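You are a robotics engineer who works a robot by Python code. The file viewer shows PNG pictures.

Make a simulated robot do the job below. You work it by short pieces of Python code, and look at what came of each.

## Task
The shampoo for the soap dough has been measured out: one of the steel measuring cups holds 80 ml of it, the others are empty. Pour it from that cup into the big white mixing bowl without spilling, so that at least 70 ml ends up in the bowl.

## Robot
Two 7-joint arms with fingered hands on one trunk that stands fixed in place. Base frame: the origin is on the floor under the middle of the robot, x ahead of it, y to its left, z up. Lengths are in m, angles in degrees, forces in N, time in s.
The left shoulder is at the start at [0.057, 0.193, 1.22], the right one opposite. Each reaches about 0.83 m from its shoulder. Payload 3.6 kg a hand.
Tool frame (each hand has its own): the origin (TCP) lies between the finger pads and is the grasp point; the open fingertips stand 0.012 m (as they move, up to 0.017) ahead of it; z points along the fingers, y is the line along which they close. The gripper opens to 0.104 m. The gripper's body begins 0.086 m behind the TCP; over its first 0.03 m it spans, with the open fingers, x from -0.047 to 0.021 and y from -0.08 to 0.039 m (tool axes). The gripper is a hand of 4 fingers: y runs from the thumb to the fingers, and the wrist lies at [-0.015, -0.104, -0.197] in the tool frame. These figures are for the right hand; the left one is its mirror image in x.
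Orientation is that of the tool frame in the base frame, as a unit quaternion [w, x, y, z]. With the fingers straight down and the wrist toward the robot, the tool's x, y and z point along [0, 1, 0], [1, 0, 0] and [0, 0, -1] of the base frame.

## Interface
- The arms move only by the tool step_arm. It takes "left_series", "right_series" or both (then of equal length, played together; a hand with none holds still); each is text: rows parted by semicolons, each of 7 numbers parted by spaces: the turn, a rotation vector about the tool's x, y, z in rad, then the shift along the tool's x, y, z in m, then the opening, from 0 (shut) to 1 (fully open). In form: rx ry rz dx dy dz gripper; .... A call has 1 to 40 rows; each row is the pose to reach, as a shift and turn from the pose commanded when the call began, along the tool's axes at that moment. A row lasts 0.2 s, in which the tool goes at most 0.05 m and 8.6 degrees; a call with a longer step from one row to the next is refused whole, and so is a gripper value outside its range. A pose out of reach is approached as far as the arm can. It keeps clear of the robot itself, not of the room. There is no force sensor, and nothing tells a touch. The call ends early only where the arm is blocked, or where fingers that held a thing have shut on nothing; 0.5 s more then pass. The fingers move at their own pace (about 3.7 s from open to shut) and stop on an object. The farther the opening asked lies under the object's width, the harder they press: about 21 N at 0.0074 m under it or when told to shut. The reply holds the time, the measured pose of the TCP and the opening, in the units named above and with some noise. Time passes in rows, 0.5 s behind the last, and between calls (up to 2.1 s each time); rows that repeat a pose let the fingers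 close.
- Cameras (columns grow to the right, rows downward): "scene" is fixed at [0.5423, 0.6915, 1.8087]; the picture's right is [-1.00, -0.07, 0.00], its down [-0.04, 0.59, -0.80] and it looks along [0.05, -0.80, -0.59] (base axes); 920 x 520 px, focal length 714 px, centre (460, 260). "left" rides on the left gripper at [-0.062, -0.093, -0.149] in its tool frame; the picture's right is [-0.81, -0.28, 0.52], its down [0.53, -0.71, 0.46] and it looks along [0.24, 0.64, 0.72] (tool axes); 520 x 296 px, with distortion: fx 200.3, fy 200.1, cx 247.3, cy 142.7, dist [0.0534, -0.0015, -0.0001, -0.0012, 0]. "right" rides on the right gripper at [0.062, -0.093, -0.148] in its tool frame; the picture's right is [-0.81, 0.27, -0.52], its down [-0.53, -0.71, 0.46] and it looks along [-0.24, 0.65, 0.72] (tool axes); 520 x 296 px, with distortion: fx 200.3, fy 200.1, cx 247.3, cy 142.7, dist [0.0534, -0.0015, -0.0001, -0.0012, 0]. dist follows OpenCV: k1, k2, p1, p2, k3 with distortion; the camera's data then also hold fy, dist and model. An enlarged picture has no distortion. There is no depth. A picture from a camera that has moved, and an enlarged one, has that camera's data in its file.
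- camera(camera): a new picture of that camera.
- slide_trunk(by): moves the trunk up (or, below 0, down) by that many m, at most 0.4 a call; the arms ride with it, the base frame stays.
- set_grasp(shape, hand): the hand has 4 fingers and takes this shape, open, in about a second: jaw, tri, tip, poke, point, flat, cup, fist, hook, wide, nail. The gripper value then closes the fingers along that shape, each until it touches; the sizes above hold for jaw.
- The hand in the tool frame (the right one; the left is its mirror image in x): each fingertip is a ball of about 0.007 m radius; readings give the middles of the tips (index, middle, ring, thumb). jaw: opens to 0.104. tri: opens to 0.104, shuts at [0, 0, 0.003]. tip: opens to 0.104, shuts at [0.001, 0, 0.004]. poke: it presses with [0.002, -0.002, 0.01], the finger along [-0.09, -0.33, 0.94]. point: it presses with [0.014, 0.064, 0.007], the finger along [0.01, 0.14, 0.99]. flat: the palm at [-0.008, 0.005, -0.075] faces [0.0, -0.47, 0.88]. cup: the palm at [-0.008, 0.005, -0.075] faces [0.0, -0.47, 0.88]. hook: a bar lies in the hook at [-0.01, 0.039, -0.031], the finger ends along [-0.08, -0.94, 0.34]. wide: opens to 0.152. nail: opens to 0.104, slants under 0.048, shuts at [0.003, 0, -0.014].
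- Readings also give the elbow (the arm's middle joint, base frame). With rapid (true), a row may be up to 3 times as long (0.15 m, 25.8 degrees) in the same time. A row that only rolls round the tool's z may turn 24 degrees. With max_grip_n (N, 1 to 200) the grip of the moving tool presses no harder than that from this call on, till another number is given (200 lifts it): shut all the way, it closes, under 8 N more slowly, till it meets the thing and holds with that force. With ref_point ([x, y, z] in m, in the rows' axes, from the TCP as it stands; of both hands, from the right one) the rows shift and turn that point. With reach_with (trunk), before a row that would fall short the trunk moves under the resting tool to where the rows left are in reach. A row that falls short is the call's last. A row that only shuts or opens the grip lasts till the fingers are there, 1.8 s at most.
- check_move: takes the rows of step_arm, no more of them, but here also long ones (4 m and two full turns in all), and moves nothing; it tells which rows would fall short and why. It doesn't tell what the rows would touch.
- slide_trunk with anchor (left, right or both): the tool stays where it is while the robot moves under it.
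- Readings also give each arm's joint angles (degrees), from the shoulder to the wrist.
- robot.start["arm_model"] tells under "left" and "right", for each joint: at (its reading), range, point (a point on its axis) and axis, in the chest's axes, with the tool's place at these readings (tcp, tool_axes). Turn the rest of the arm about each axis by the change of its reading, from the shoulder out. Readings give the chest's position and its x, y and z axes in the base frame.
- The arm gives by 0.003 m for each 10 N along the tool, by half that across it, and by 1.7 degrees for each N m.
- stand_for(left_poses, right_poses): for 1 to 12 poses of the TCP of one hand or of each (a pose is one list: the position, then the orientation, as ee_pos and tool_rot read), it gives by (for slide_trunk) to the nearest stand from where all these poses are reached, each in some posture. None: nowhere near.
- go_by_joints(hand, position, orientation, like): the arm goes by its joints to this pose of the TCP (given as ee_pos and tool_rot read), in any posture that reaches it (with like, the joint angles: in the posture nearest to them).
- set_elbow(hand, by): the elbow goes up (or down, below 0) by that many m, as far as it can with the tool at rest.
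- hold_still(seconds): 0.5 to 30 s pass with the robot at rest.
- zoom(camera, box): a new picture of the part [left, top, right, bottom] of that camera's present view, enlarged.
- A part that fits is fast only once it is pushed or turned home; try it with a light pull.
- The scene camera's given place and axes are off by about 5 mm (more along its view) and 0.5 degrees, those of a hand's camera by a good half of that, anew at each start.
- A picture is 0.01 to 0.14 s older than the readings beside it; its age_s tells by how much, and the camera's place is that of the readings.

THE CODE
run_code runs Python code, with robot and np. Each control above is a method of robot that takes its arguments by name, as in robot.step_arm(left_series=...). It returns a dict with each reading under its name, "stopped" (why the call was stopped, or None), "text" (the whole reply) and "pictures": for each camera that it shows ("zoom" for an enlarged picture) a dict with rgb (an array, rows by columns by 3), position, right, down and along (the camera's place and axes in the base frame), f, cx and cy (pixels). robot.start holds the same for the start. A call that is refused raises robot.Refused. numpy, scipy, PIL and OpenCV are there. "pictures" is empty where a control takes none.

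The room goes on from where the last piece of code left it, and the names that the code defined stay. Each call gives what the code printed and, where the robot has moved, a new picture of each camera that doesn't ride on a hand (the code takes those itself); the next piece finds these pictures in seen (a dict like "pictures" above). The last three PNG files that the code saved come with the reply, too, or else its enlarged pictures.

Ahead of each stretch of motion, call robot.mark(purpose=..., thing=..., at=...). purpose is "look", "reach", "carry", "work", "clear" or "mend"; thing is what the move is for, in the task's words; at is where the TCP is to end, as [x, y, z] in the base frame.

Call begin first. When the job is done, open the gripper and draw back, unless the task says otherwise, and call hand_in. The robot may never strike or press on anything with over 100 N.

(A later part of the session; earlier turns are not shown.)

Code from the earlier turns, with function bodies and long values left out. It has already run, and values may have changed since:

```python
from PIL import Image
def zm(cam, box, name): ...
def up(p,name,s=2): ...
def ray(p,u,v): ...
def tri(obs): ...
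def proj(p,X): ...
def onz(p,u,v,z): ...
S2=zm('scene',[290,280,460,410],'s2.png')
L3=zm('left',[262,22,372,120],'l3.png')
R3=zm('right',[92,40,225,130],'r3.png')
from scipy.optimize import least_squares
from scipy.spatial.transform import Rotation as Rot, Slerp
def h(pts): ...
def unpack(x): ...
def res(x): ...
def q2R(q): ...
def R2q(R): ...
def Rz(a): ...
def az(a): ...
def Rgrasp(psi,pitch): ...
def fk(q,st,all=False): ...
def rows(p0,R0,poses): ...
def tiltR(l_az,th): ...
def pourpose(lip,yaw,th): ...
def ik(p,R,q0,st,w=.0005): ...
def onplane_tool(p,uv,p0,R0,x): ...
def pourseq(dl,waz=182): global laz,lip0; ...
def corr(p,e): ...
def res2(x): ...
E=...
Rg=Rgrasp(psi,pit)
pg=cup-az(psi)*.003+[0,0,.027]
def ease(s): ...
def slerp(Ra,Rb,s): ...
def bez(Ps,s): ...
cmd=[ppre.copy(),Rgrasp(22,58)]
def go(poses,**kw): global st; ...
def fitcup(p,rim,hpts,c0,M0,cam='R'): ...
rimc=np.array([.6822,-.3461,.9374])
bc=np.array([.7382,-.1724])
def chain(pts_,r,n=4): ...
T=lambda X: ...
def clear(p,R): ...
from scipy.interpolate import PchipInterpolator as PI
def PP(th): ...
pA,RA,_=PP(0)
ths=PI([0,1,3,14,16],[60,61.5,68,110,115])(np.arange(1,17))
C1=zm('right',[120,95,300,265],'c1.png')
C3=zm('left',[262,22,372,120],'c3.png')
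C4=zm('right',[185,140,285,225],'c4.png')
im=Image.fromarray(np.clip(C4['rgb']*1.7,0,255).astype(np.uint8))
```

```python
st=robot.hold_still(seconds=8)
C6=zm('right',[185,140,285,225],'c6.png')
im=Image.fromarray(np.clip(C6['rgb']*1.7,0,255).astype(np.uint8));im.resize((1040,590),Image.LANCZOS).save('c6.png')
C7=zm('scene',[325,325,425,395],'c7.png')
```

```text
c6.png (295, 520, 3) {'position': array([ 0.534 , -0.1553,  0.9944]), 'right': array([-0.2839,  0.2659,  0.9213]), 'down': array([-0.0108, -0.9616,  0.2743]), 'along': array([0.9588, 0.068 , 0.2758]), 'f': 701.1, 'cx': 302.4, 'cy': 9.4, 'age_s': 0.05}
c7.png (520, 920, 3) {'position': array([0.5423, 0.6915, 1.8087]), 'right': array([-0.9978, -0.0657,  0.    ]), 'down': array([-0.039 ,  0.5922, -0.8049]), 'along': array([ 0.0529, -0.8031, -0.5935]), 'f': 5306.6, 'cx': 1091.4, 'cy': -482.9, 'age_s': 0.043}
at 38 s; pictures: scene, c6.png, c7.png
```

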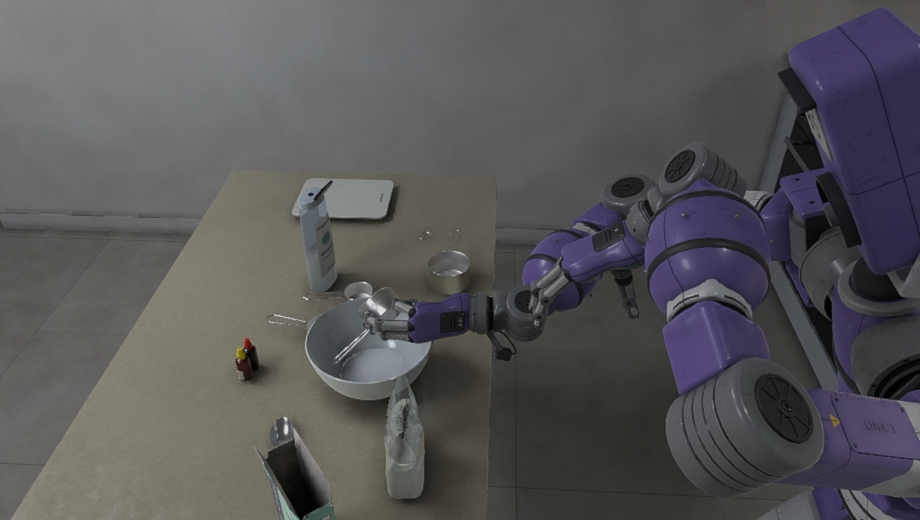

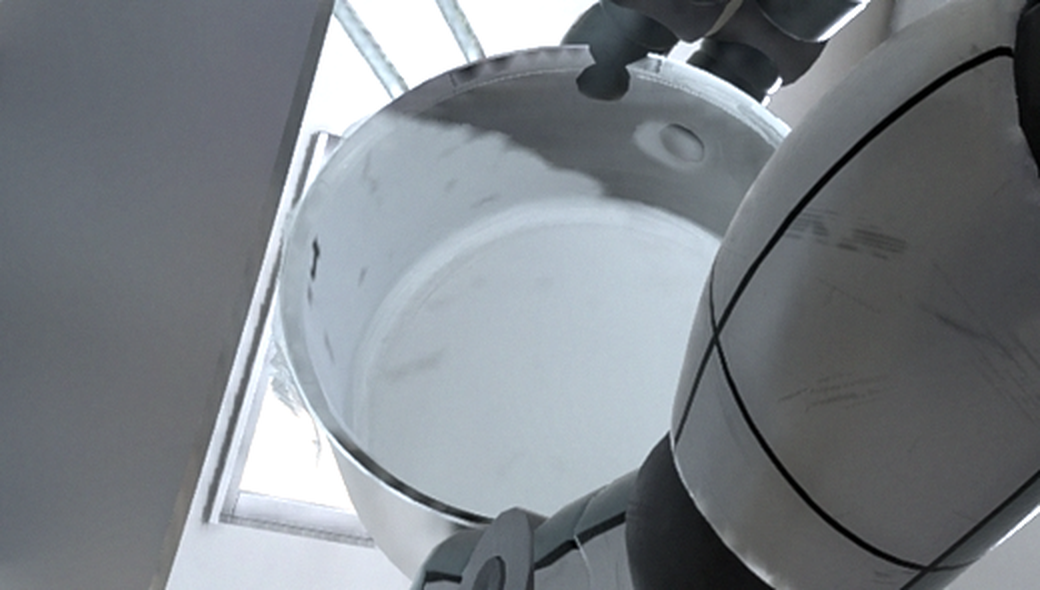

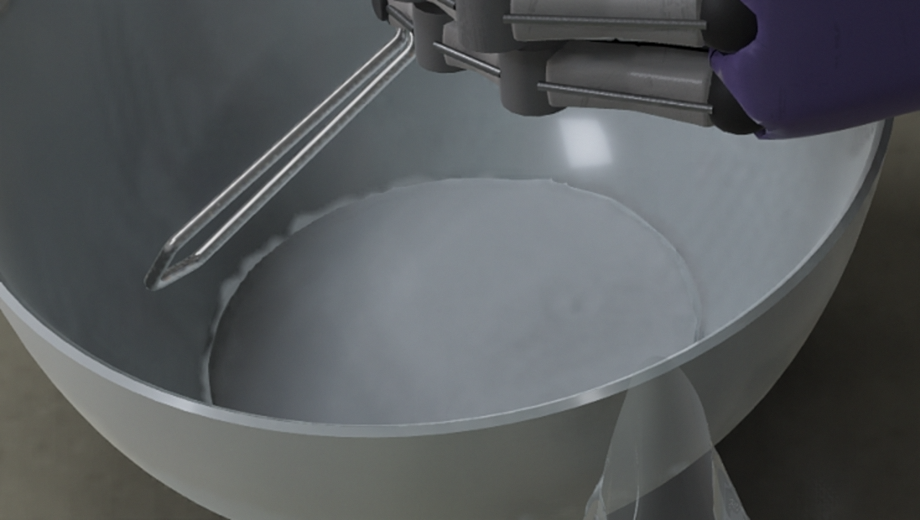

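```python
def fitcirc(obs,x0,fix=None):
    def f(x):
        r=[np.hypot(*(onz(corr(p,E[c]),u,v,x[2])[:2]-x[:2]))-x[3] for c,p,uv in obs for u,v in uv]
        if fix is not None:r+=list((x[:2]-fix)*3)
        return np.array(r)*1000
    s=least_squares(f,x0);print(s.x,np.sqrt(np.mean(s.fun**2)));return s.x
fl=fitcirc([('L',L3,h([(449,440),(462,400),(500,366),(560,346),(610,354),(637,385),(466,480)])),('R',R3,h([(348,395),(362,358),(410,337),(470,341),(540,385),(380,460)])),('S',S2,[(359,385),(375,345),(410,320),(555,365)])],[.738,-.172,.906,.045])
po=fitcirc([('S',C7,[(208,380),(215,330),(250,268),(310,222),(390,190),(470,179),(550,183),(620,203),(670,250),(698,310)])],[.738,-.172,.915,.055],fl[:2])
d=po[2]-fl[2];print('ml',np.pi*d/3*(fl[3]**2+fl[3]*po[3]+po[3]**2)*1e6)
print(st['right_gripper_width'],st['right_fingertips'])
```

```text
[ 0.7374 -0.1725  0.9167  0.042 ] 0.6093049751325265
[ 0.7371 -0.1725  0.9237  0.0568] 0.8078623429232341
ml 53.46343191739927
0.0621 [[0.0091, 0.0392, 0.004], [-0.0084, 0.0395, 0.0033], [-0.025, -0.0042, -0.0661], [0.0011, -0.039, 0.003]]
at 38 s; pictures: none, as the robot has not moved
```

```python
import cv2
def rect(p,c,z,name,half=.075,n=750):
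    g=np.linspace(-half,half,n);X,Y=np.meshgrid(bc[0]-g,bc[1]+g)
    uv=proj(corr(p,E[c]),np.stack([X.ravel(),Y.ravel(),np.full(n*n,z)],1)).astype(np.float32)
    im=cv2.remap(cv2.cvtColor(p['rgb'],cv2.COLOR_RGB2GRAY),uv[:,0].reshape(n,n),uv[:,1].reshape(n,n),cv2.INTER_CUBIC)
    im=cv2.createCLAHE(6,(6,6)).apply(im);im=cv2.cvtColor(im,cv2.COLOR_GRAY2RGB)
    for r in(.042,.057):
        for a in range(0,360,10):cv2.circle(im,(int(n/2+r/half*n/2*np.cos(np.radians(a))),int(n/2+r/half*n/2*np.sin(np.radians(a)))),1,(255,0,0),-1)
    return im
Image.fromarray(np.hstack([rect(S2,'S',.9167,''),rect(C7,'S',.9237,'')])).save('d1.png')
Image.fromarray(np.hstack([rect(L3,'L',.9167,''),rect(R3,'R',.9167,'')])).save('d2.png')
C8=zm('left',[290,65,345,112],'c8.png');up(C8,'c8.png')
```

```text
c8.png (295, 520, 3) {'position': array([ 0.3278, -0.0676,  1.3641]), 'right': array([-0.2749, -0.8116, -0.5154]), 'down': array([-0.7139,  0.5314, -0.456 ]), 'along': array([ 0.644 ,  0.2426, -0.7255]), 'f': 1267.9, 'cx': -179.7, 'cy': 487.2, 'age_s': 0.047}
at 38 s; pictures: d1.png, d2.png, c8.png
```

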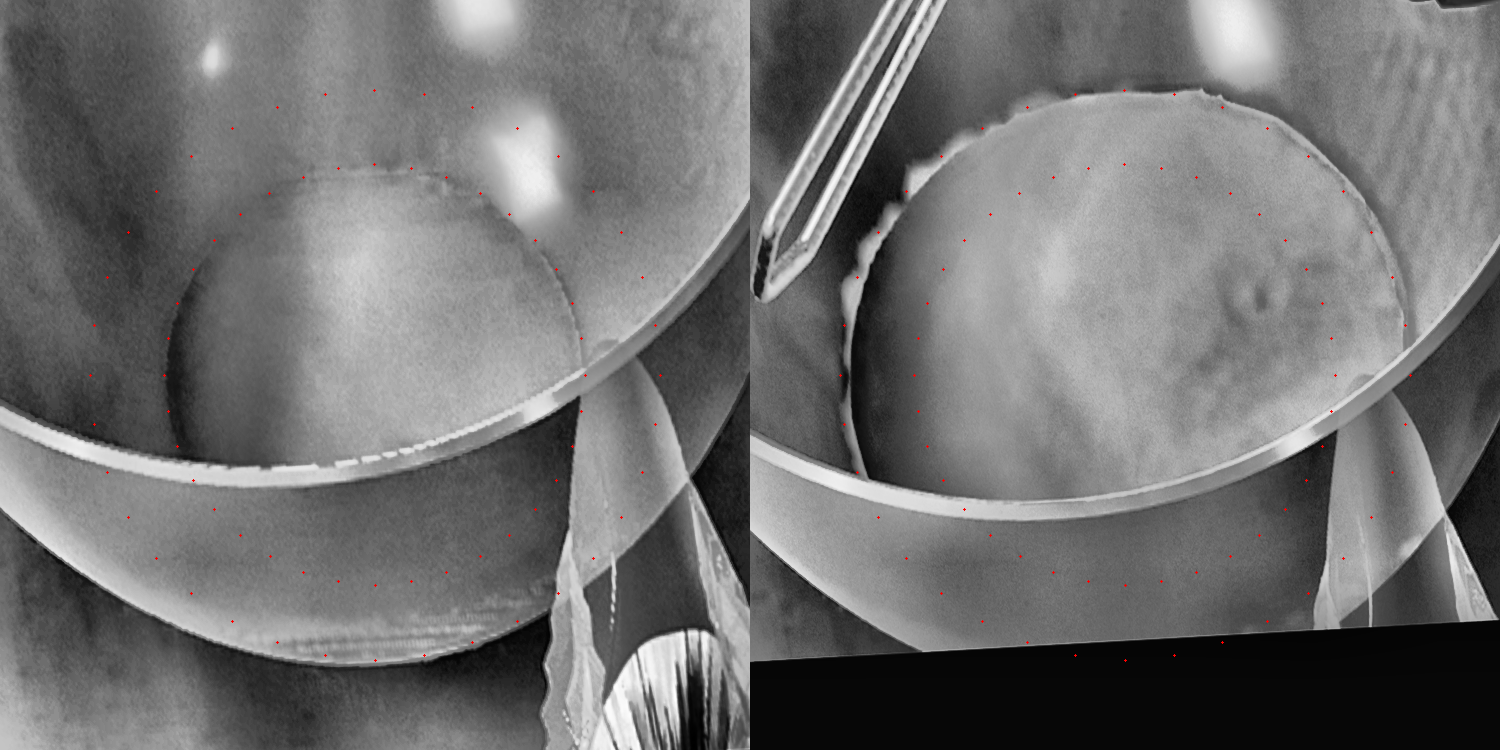

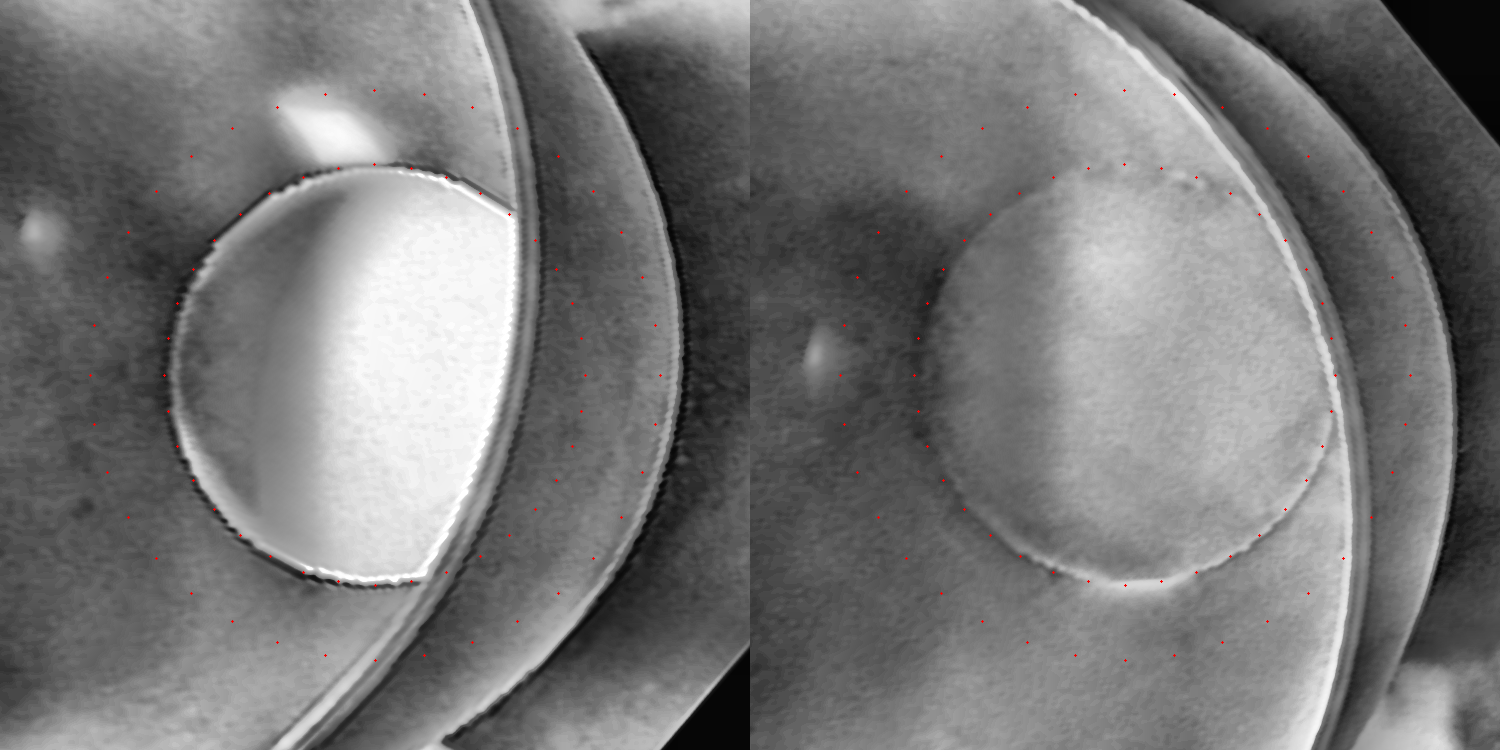

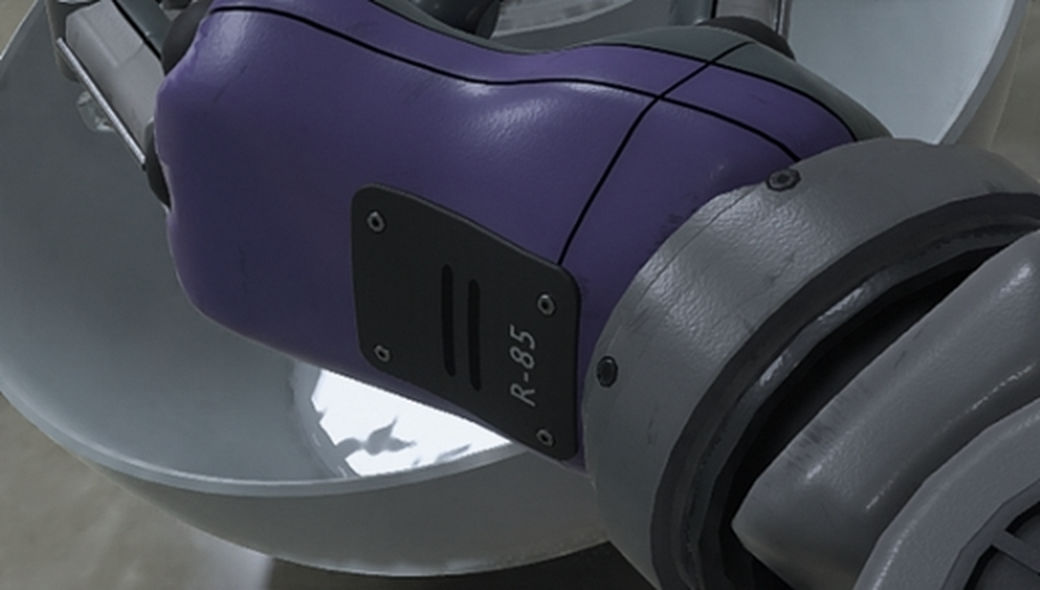

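```python
pc=np.array(st['right_ee_pos']);Rc=q2R(st['right_tool_rot'])
M0=Rc@Rg.T;c0=pc+Rc@T(rimc)
q=corr(C6,E['R'])
im=cv2.resize(np.clip(C6['rgb']*1.5,0,255).astype(np.uint8),(1560,885),interpolation=cv2.INTER_CUBIC)
g=cv2.createCLAHE(4,(5,5)).apply(cv2.cvtColor(im,cv2.COLOR_RGB2GRAY));im=cv2.cvtColor(g,cv2.COLOR_GRAY2RGB)
rim=h([(278,290),(295,205),(345,137),(420,84),(500,54),(570,44),(700,70),(760,105),(295,380),(335,445),(400,497),(470,523)])
def f(x):
    c=c0+M0@[x[0],x[1],0];n=M0[:,2];r=[]
    for uv in rim:
        o,d=ray(q,*uv);r.append(np.linalg.norm(o+d*((c-o)@n)/(d@n)-c)-.0354)
    return np.array(r)*1000
s=least_squares(f,[0,0]);print(s.x,s.fun);c1=c0+M0@[*s.x,0]
for r,d,col in[(.0354,0,(255,0,0)),(.0338,.0335,(0,255,0)),(.0338,.0305,(0,0,255))]:
    for u,v in proj(q,[c1+M0@(az(a)*r-[0,0,d]) for a in range(0,360,6)]):cv2.circle(im,(int(u*3+1),int(v*3+1)),2,col,-1)
Image.fromarray(im).save('d3.png')
```

```text
[ 0.002  -0.0006] [-0.1721  0.4488  0.1805 -0.2362 -0.2172  0.057  -0.1053 -0.0428 -0.2801 -0.0841  0.0466 -0.0882]
at 38 s; pictures: d3.png
```

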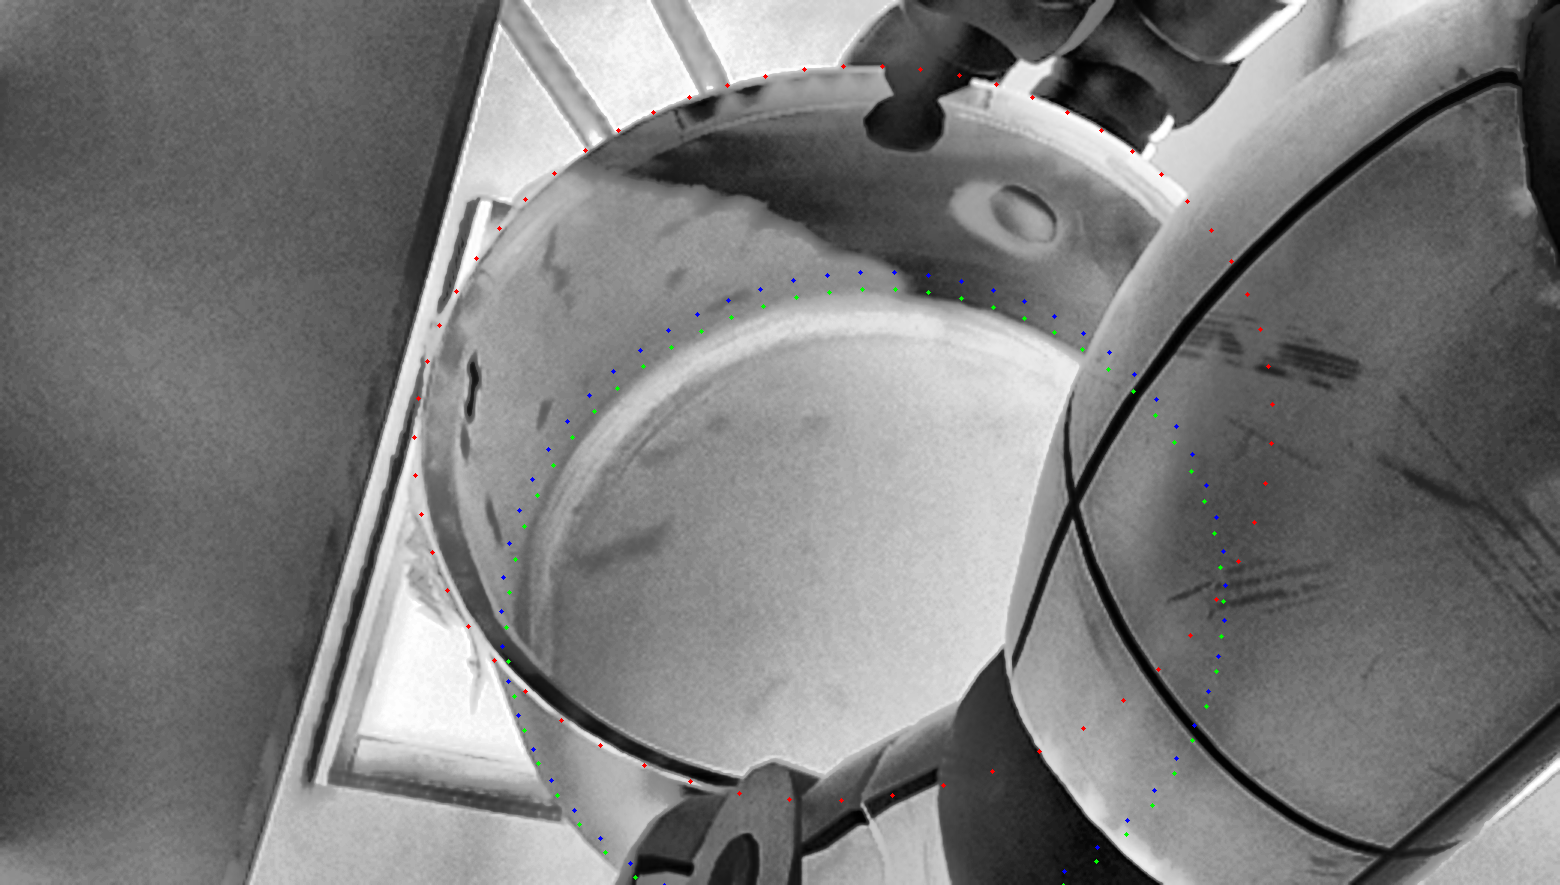

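```python
pend=pg+[0,0,.02]
dense=[PP(t) for t in np.linspace(115,0,116)]
for s in np.linspace(0,1,101)[1:]:
    dense.append((bez([pA,pA+[-.010,-.03,.025],pg+[0,.01,.17],pg+[0,0,.11],pend],s),slerp(RA,Rg,min(1,1-(1-min(1,s/.7))**2)),0.))
cost=np.r_[0,np.cumsum([np.hypot(np.linalg.norm(b[0]-a[0])/.026,np.degrees(Rot.from_matrix(a[1].T@b[1]).magnitude())/7.2) for a,b in zip(dense,dense[1:])])]
N=36;v=np.minimum(1,np.minimum((np.arange(N)+.7)/3,(N-np.arange(N)-.3)/5));u=np.cumsum(v)/v.sum()*cost[-1]
back=[]
for c in u:
    x=np.interp(c,cost,np.arange(len(cost)));i=min(int(x),len(dense)-2);s=x-i
    back.append((dense[i][0]+(dense[i+1][0]-dense[i][0])*s,slerp(dense[i][1],dense[i+1][1],s),0.))
mc=min(min(clear(p,R).values()) for p,R,_ in back);print(cost[-1],v.sum(),mc,[b[0] for b in back[-6:]])
ck=robot.check_move(right_series=rows(cmd[0],cmd[1],back))['text'];print(ck)
if mc>=15 and ck.startswith('every'):
    robot.mark(purpose='carry',thing='emptied steel measuring cup',at=[float(v) for v in pg])
    go(back)
    D1=zm('right',[170,105,300,235],'e1.png');up(D1,'e1.png')
    D2=zm('scene',[290,235,490,410],'e2.png')
    D3=zm('left',[262,22,372,120],'e3.png');up(D3,'e3.png')
```

```text
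29.693837693135876 32.4 18 [array([ 0.6789, -0.3424,  1.0131]), array([ 0.6787, -0.3456,  0.9909]), array([ 0.6786, -0.3467,  0.9733]), array([ 0.6786, -0.347 ,  0.9604]), array([ 0.6786, -0.3471,  0.9523]), array([ 0.6786, -0.3471,  0.949 ])]
every row is in reach
right fingertips at the last pose, as now bent (base frame): [[0.704, -0.378, 0.951], [0.691, -0.384, 0.941], [0.624, -0.368, 0.989], [0.664, -0.311, 0.947]]
stopped None t 45.6
right_ee_pos [0.6794, -0.3477, 0.948]
right_tool_rot [-0.065, 0.931, 0.207, 0.294]
right_gripper_width 0.0626
right_shape tri
right_fingertips [[0.0091, 0.0392, 0.004], [-0.0084, 0.0395, 0.0033], [-0.025, -0.0042, -0.0661], [0.0, -0.0398, 0.0027]]
right_joint angles [82.0, 50.1, -63.3, 82.1, 26.6, -63.6, 115.9]
right_elbow [0.2535, -0.4144, 1.1186]
right joints allow a turn about the tool's z of [80.0, -130.0]
err [ 0.0008 -0.0006 -0.001 ] [-0.0177 -0.055   0.0583]
e1.png (295, 520, 3) {'position': array([ 0.6082, -0.2787,  1.1055]), 'right': array([-0.7547, -0.6547, -0.0436]), 'down': array([-0.4586,  0.5737, -0.6786]), 'along': array([ 0.4693, -0.4921, -0.7333]), 'f': 458.6, 'cx': 287.4, 'cy': 86.1, 'age_s': 0.055}
e2.png (520, 920, 3) {'position': array([0.5423, 0.6915, 1.8087]), 'right': array([-0.9978, -0.0657,  0.    ]), 'down': array([-0.039 ,  0.5922, -0.8049]), 'along': array([ 0.0529, -0.8031, -0.5935]), 'f': 2122.6, 'cx': 668.0, 'cy': 74.3, 'age_s': 0.049}
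e3.png (295, 520, 3) {'position': array([ 0.3277, -0.0677,  1.3641]), 'right': array([-0.275 , -0.8115, -0.5154]), 'down': array([-0.7139,  0.5315, -0.456 ]), 'along': array([ 0.6441,  0.2426, -0.7255]), 'f': 614.5, 'cx': 49.7, 'cy': 363.7, 'age_s': 0.02}
at 46 s; pictures: scene, e1.png, e2.png, e3.png
```

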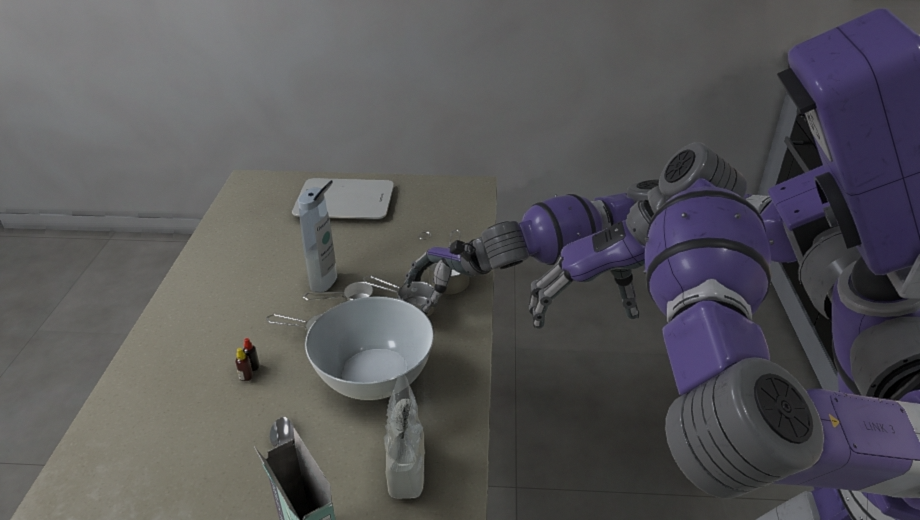

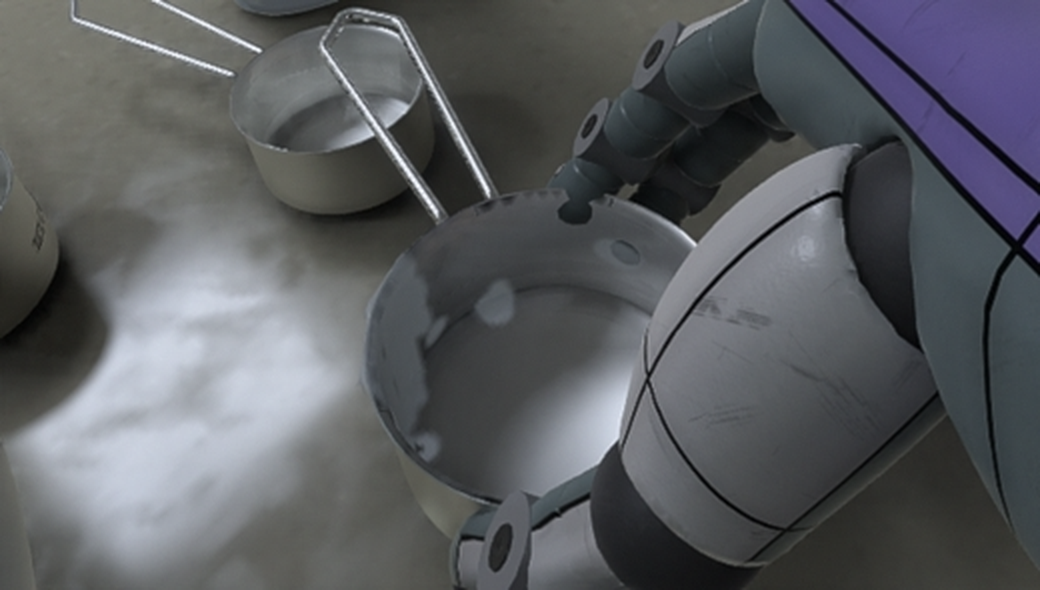

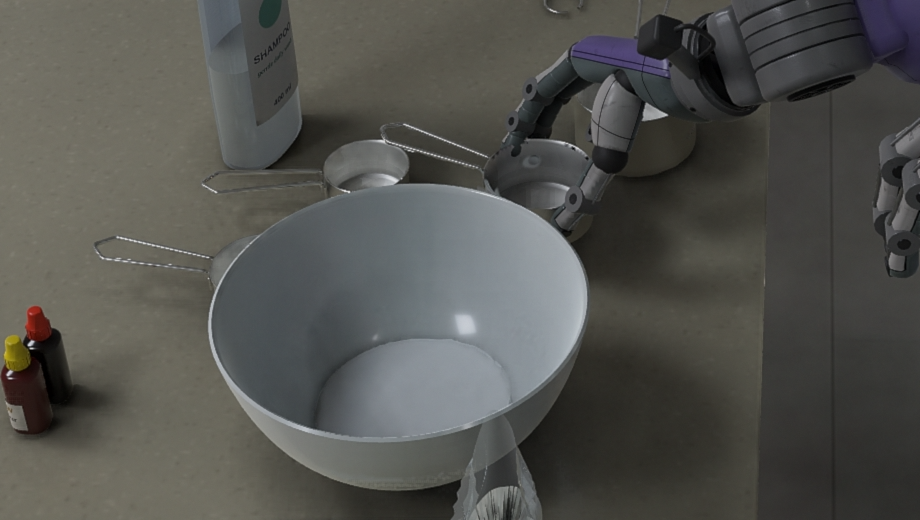

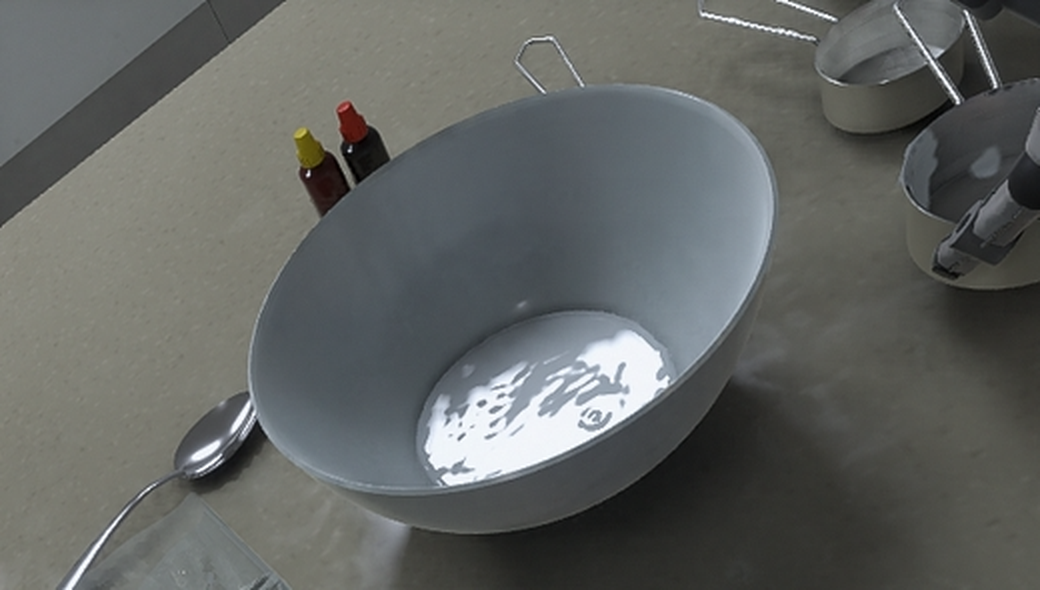

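```python
pdn=pg+[-.0005,.0005,.0005]
go([(pend+(pdn-pend)*ease(i/4),Rg,0.) for i in range(1,5)])
if st['stopped'] is None and abs(st['right_ee_pos'][2]-.929)<.0015:
    pout=pg+[-.13,-.04,.16]
    robot.mark(purpose='clear',thing='emptied steel measuring cup',at=[float(v) for v in pout])
    go([(pdn,Rg,.88)])
D1=zm('right',[170,105,300,235],'e1.png');up(D1,'e1.png')
D2=zm('scene',[365,245,485,330],'e2.png')
```

```text
stopped None t 47.2
right_ee_pos [0.6779, -0.3476, 0.9283]
right_tool_rot [-0.065, 0.931, 0.207, 0.294]
right_gripper_width 0.0612
right_shape tri
right_fingertips [[0.0091, 0.0392, 0.004], [-0.0084, 0.0395, 0.0033], [-0.025, -0.0042, -0.0661], [0.0, -0.0398, 0.0027]]
right_joint angles [80.2, 49.2, -63.4, 80.5, 24.8, -61.7, 117.0]
right_elbow [0.2509, -0.4122, 1.107]
right joints allow a turn about the tool's z of [80.0, -120.0]
err [-0.0002 -0.001  -0.0012] [-0.0177 -0.055   0.0583]
stopped None t 48.7
right_ee_pos [0.6778, -0.3476, 0.9283]
right_tool_rot [-0.065, 0.931, 0.207, 0.294]
right_gripper_width 0.0925
right_shape tri
right_fingertips [[0.009, 0.0532, 0.0043], [-0.0088, 0.0527, 0.0041], [-0.0253, -0.0069, -0.0569], [-0.0004, -0.0542, 0.003]]
right_joint angles [80.1, 49.2, -63.4, 80.5, 24.8, -61.7, 117.0]
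right_elbow [0.2527, -0.4108, 1.1069]
right joints allow a turn about the tool's z of [80.0, -120.0]
err [-0.0003 -0.001  -0.0012] [-0.0177 -0.055   0.0583]
e1.png (295, 520, 3) {'position': array([ 0.6082, -0.278 ,  1.0866]), 'right': array([-0.7545, -0.6548, -0.0433]), 'down': array([-0.4589,  0.5736, -0.6785]), 'along': array([ 0.4691, -0.4921, -0.7333]), 'f': 458.6, 'cx': 287.4, 'cy': 86.1, 'age_s': 0.045}
e2.png (520, 920, 3) {'position': array([0.5423, 0.6915, 1.8087]), 'right': array([-0.9978, -0.0657,  0.    ]), 'down': array([-0.039 ,  0.5922, -0.8049]), 'along': array([ 0.0529, -0.8031, -0.5935]), 'f': 4370.1, 'cx': 674.1, 'cy': 91.8, 'age_s': 0.039}
at 49 s; pictures: scene, e1.png, e2.png
```

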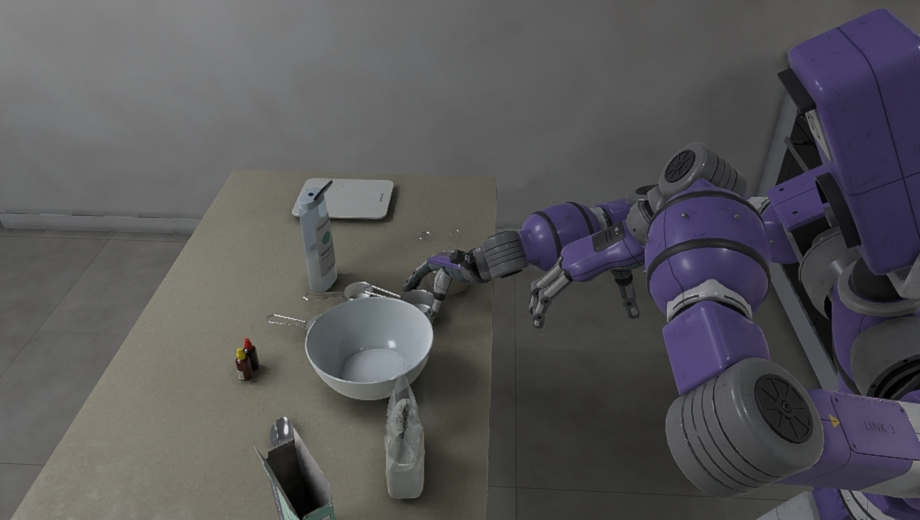

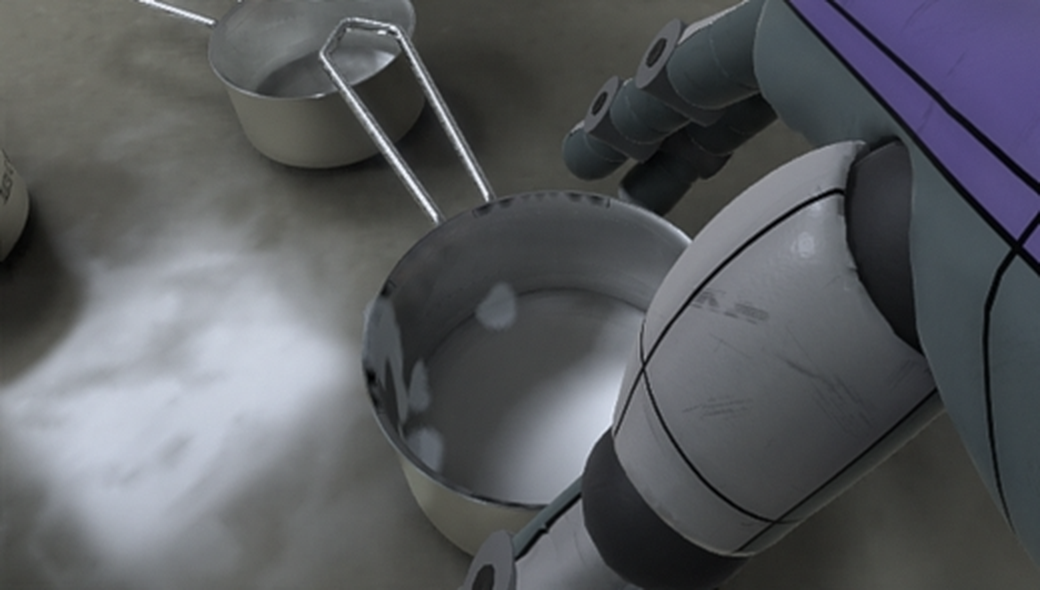

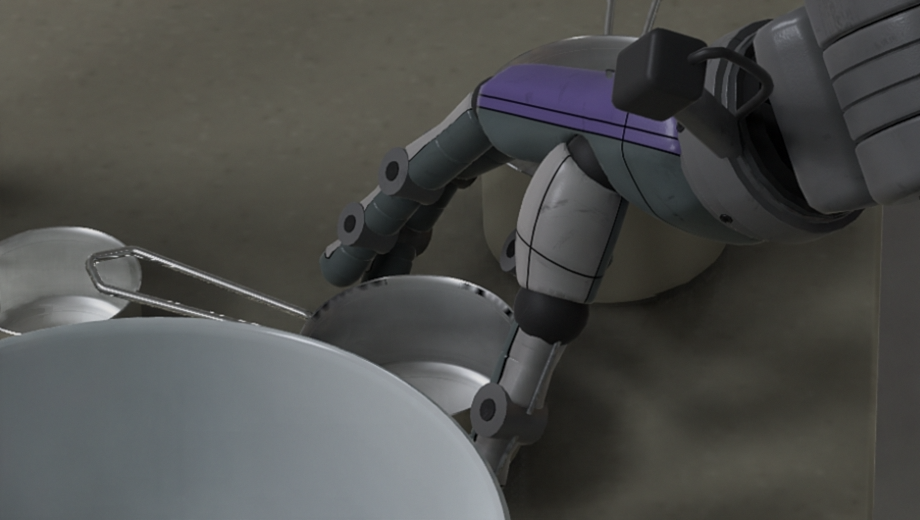

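```python
N=11
out=[(bez([pdn,pdn+[0,0,.12],pout],ease(i/N)),Rg,.88 if i<5 else 1.) for i in range(1,N+1)]
ck=robot.check_move(right_series=rows(cmd[0],cmd[1],out))['text'];print(ck)
if ck.startswith('every'): go(out)
F1=zm('scene',[270,225,510,420],'f1.png')
F2=zm('left',[262,5,450,130],'f2.png');up(F2,'f2.png')
F3=robot.camera(camera='right')['pictures']['right'];up(F3,'f3.png')
```

```text
every row is in reach
right fingertips at the last pose, as now bent (base frame): [[0.58, -0.431, 1.091], [0.567, -0.437, 1.081], [0.497, -0.403, 1.121], [0.527, -0.337, 1.087]]
stopped None t 51.3
right_ee_pos [0.5497, -0.3876, 1.0901]
right_tool_rot [-0.065, 0.93, 0.207, 0.295]
right_gripper_width 0.0996
right_shape tri
right_fingertips [[0.0091, 0.0592, 0.0022], [-0.0076, 0.0586, 0.0036], [-0.0245, -0.0064, -0.0562], [-0.0002, -0.0603, 0.0006]]
right_joint angles [83.8, 77.1, -52.7, 116.1, 43.8, -78.2, 114.4]
right_elbow [0.1475, -0.4922, 1.1903]
right joints allow a turn about the tool's z of [90.0, -60.0]
err [ 0.0011 -0.0005  0.0011] [ 0.0135 -0.1955  0.0745]
f1.png (520, 920, 3) {'position': array([0.5423, 0.6915, 1.8087]), 'right': array([-0.9978, -0.0657,  0.    ]), 'down': array([-0.039 ,  0.5922, -0.8049]), 'along': array([ 0.0529, -0.8031, -0.5935]), 'f': 1904.9, 'cx': 646.7, 'cy': 93.3, 'age_s': 0.038}
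f2.png (295, 520, 3) {'position': array([ 0.3278, -0.0675,  1.3641]), 'right': array([-0.275 , -0.8118, -0.5151]), 'down': array([-0.7141,  0.5312, -0.456 ]), 'along': array([ 0.6438,  0.2425, -0.7257]), 'f': 482.8, 'cx': 8.8, 'cy': 324.5, 'age_s': 0.042}
at 51 s; pictures: scene, f1.png, f2.png, f3.png
```

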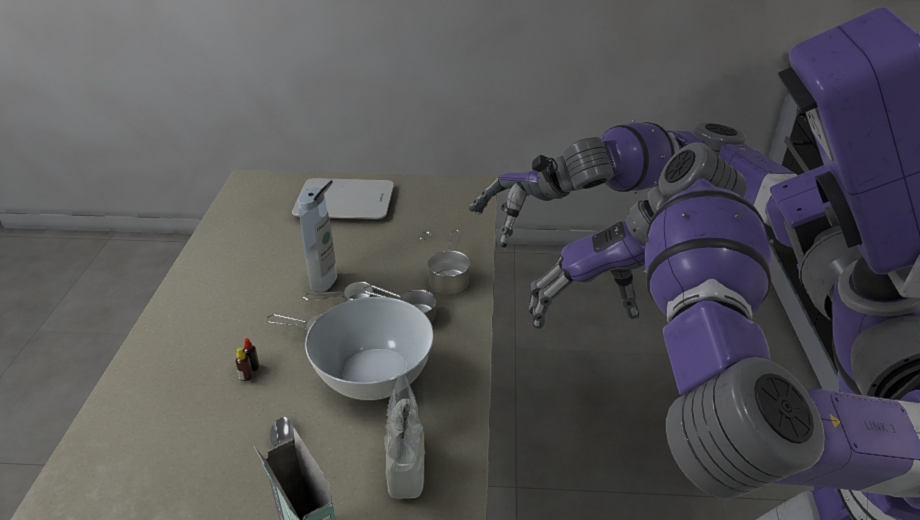

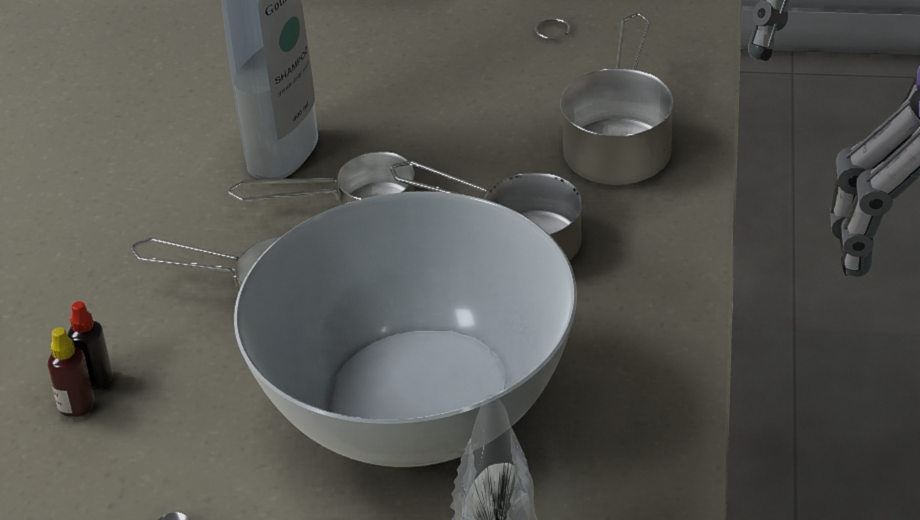

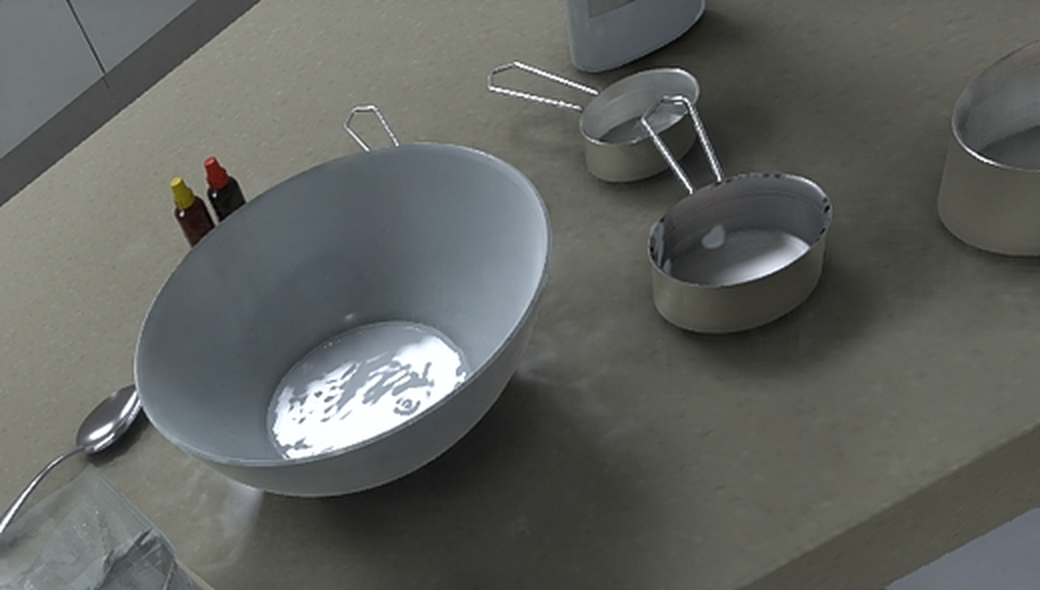

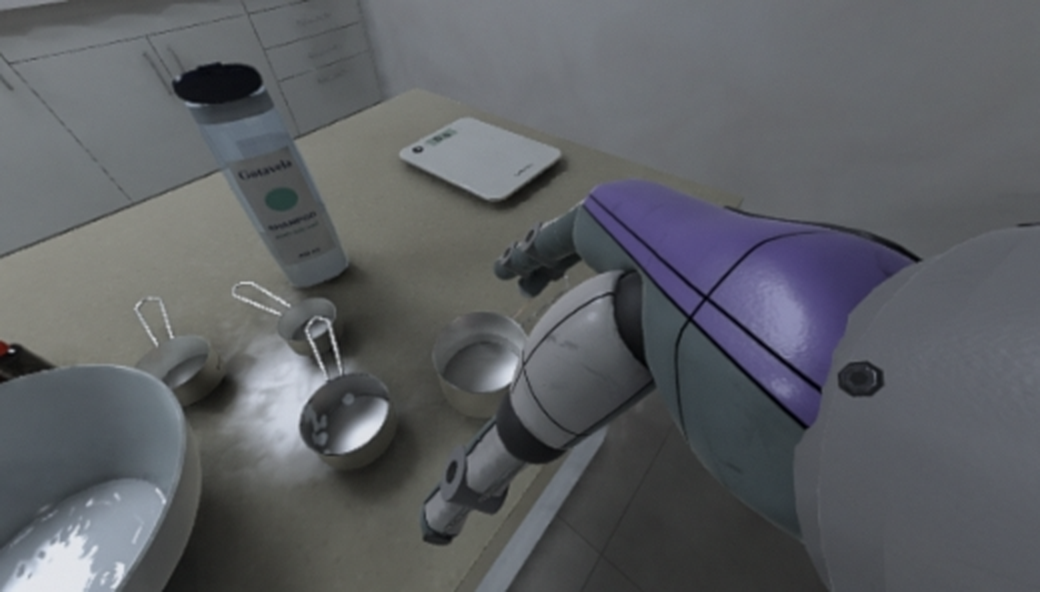

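Request:
hand_in()

```text
Handed in.
```

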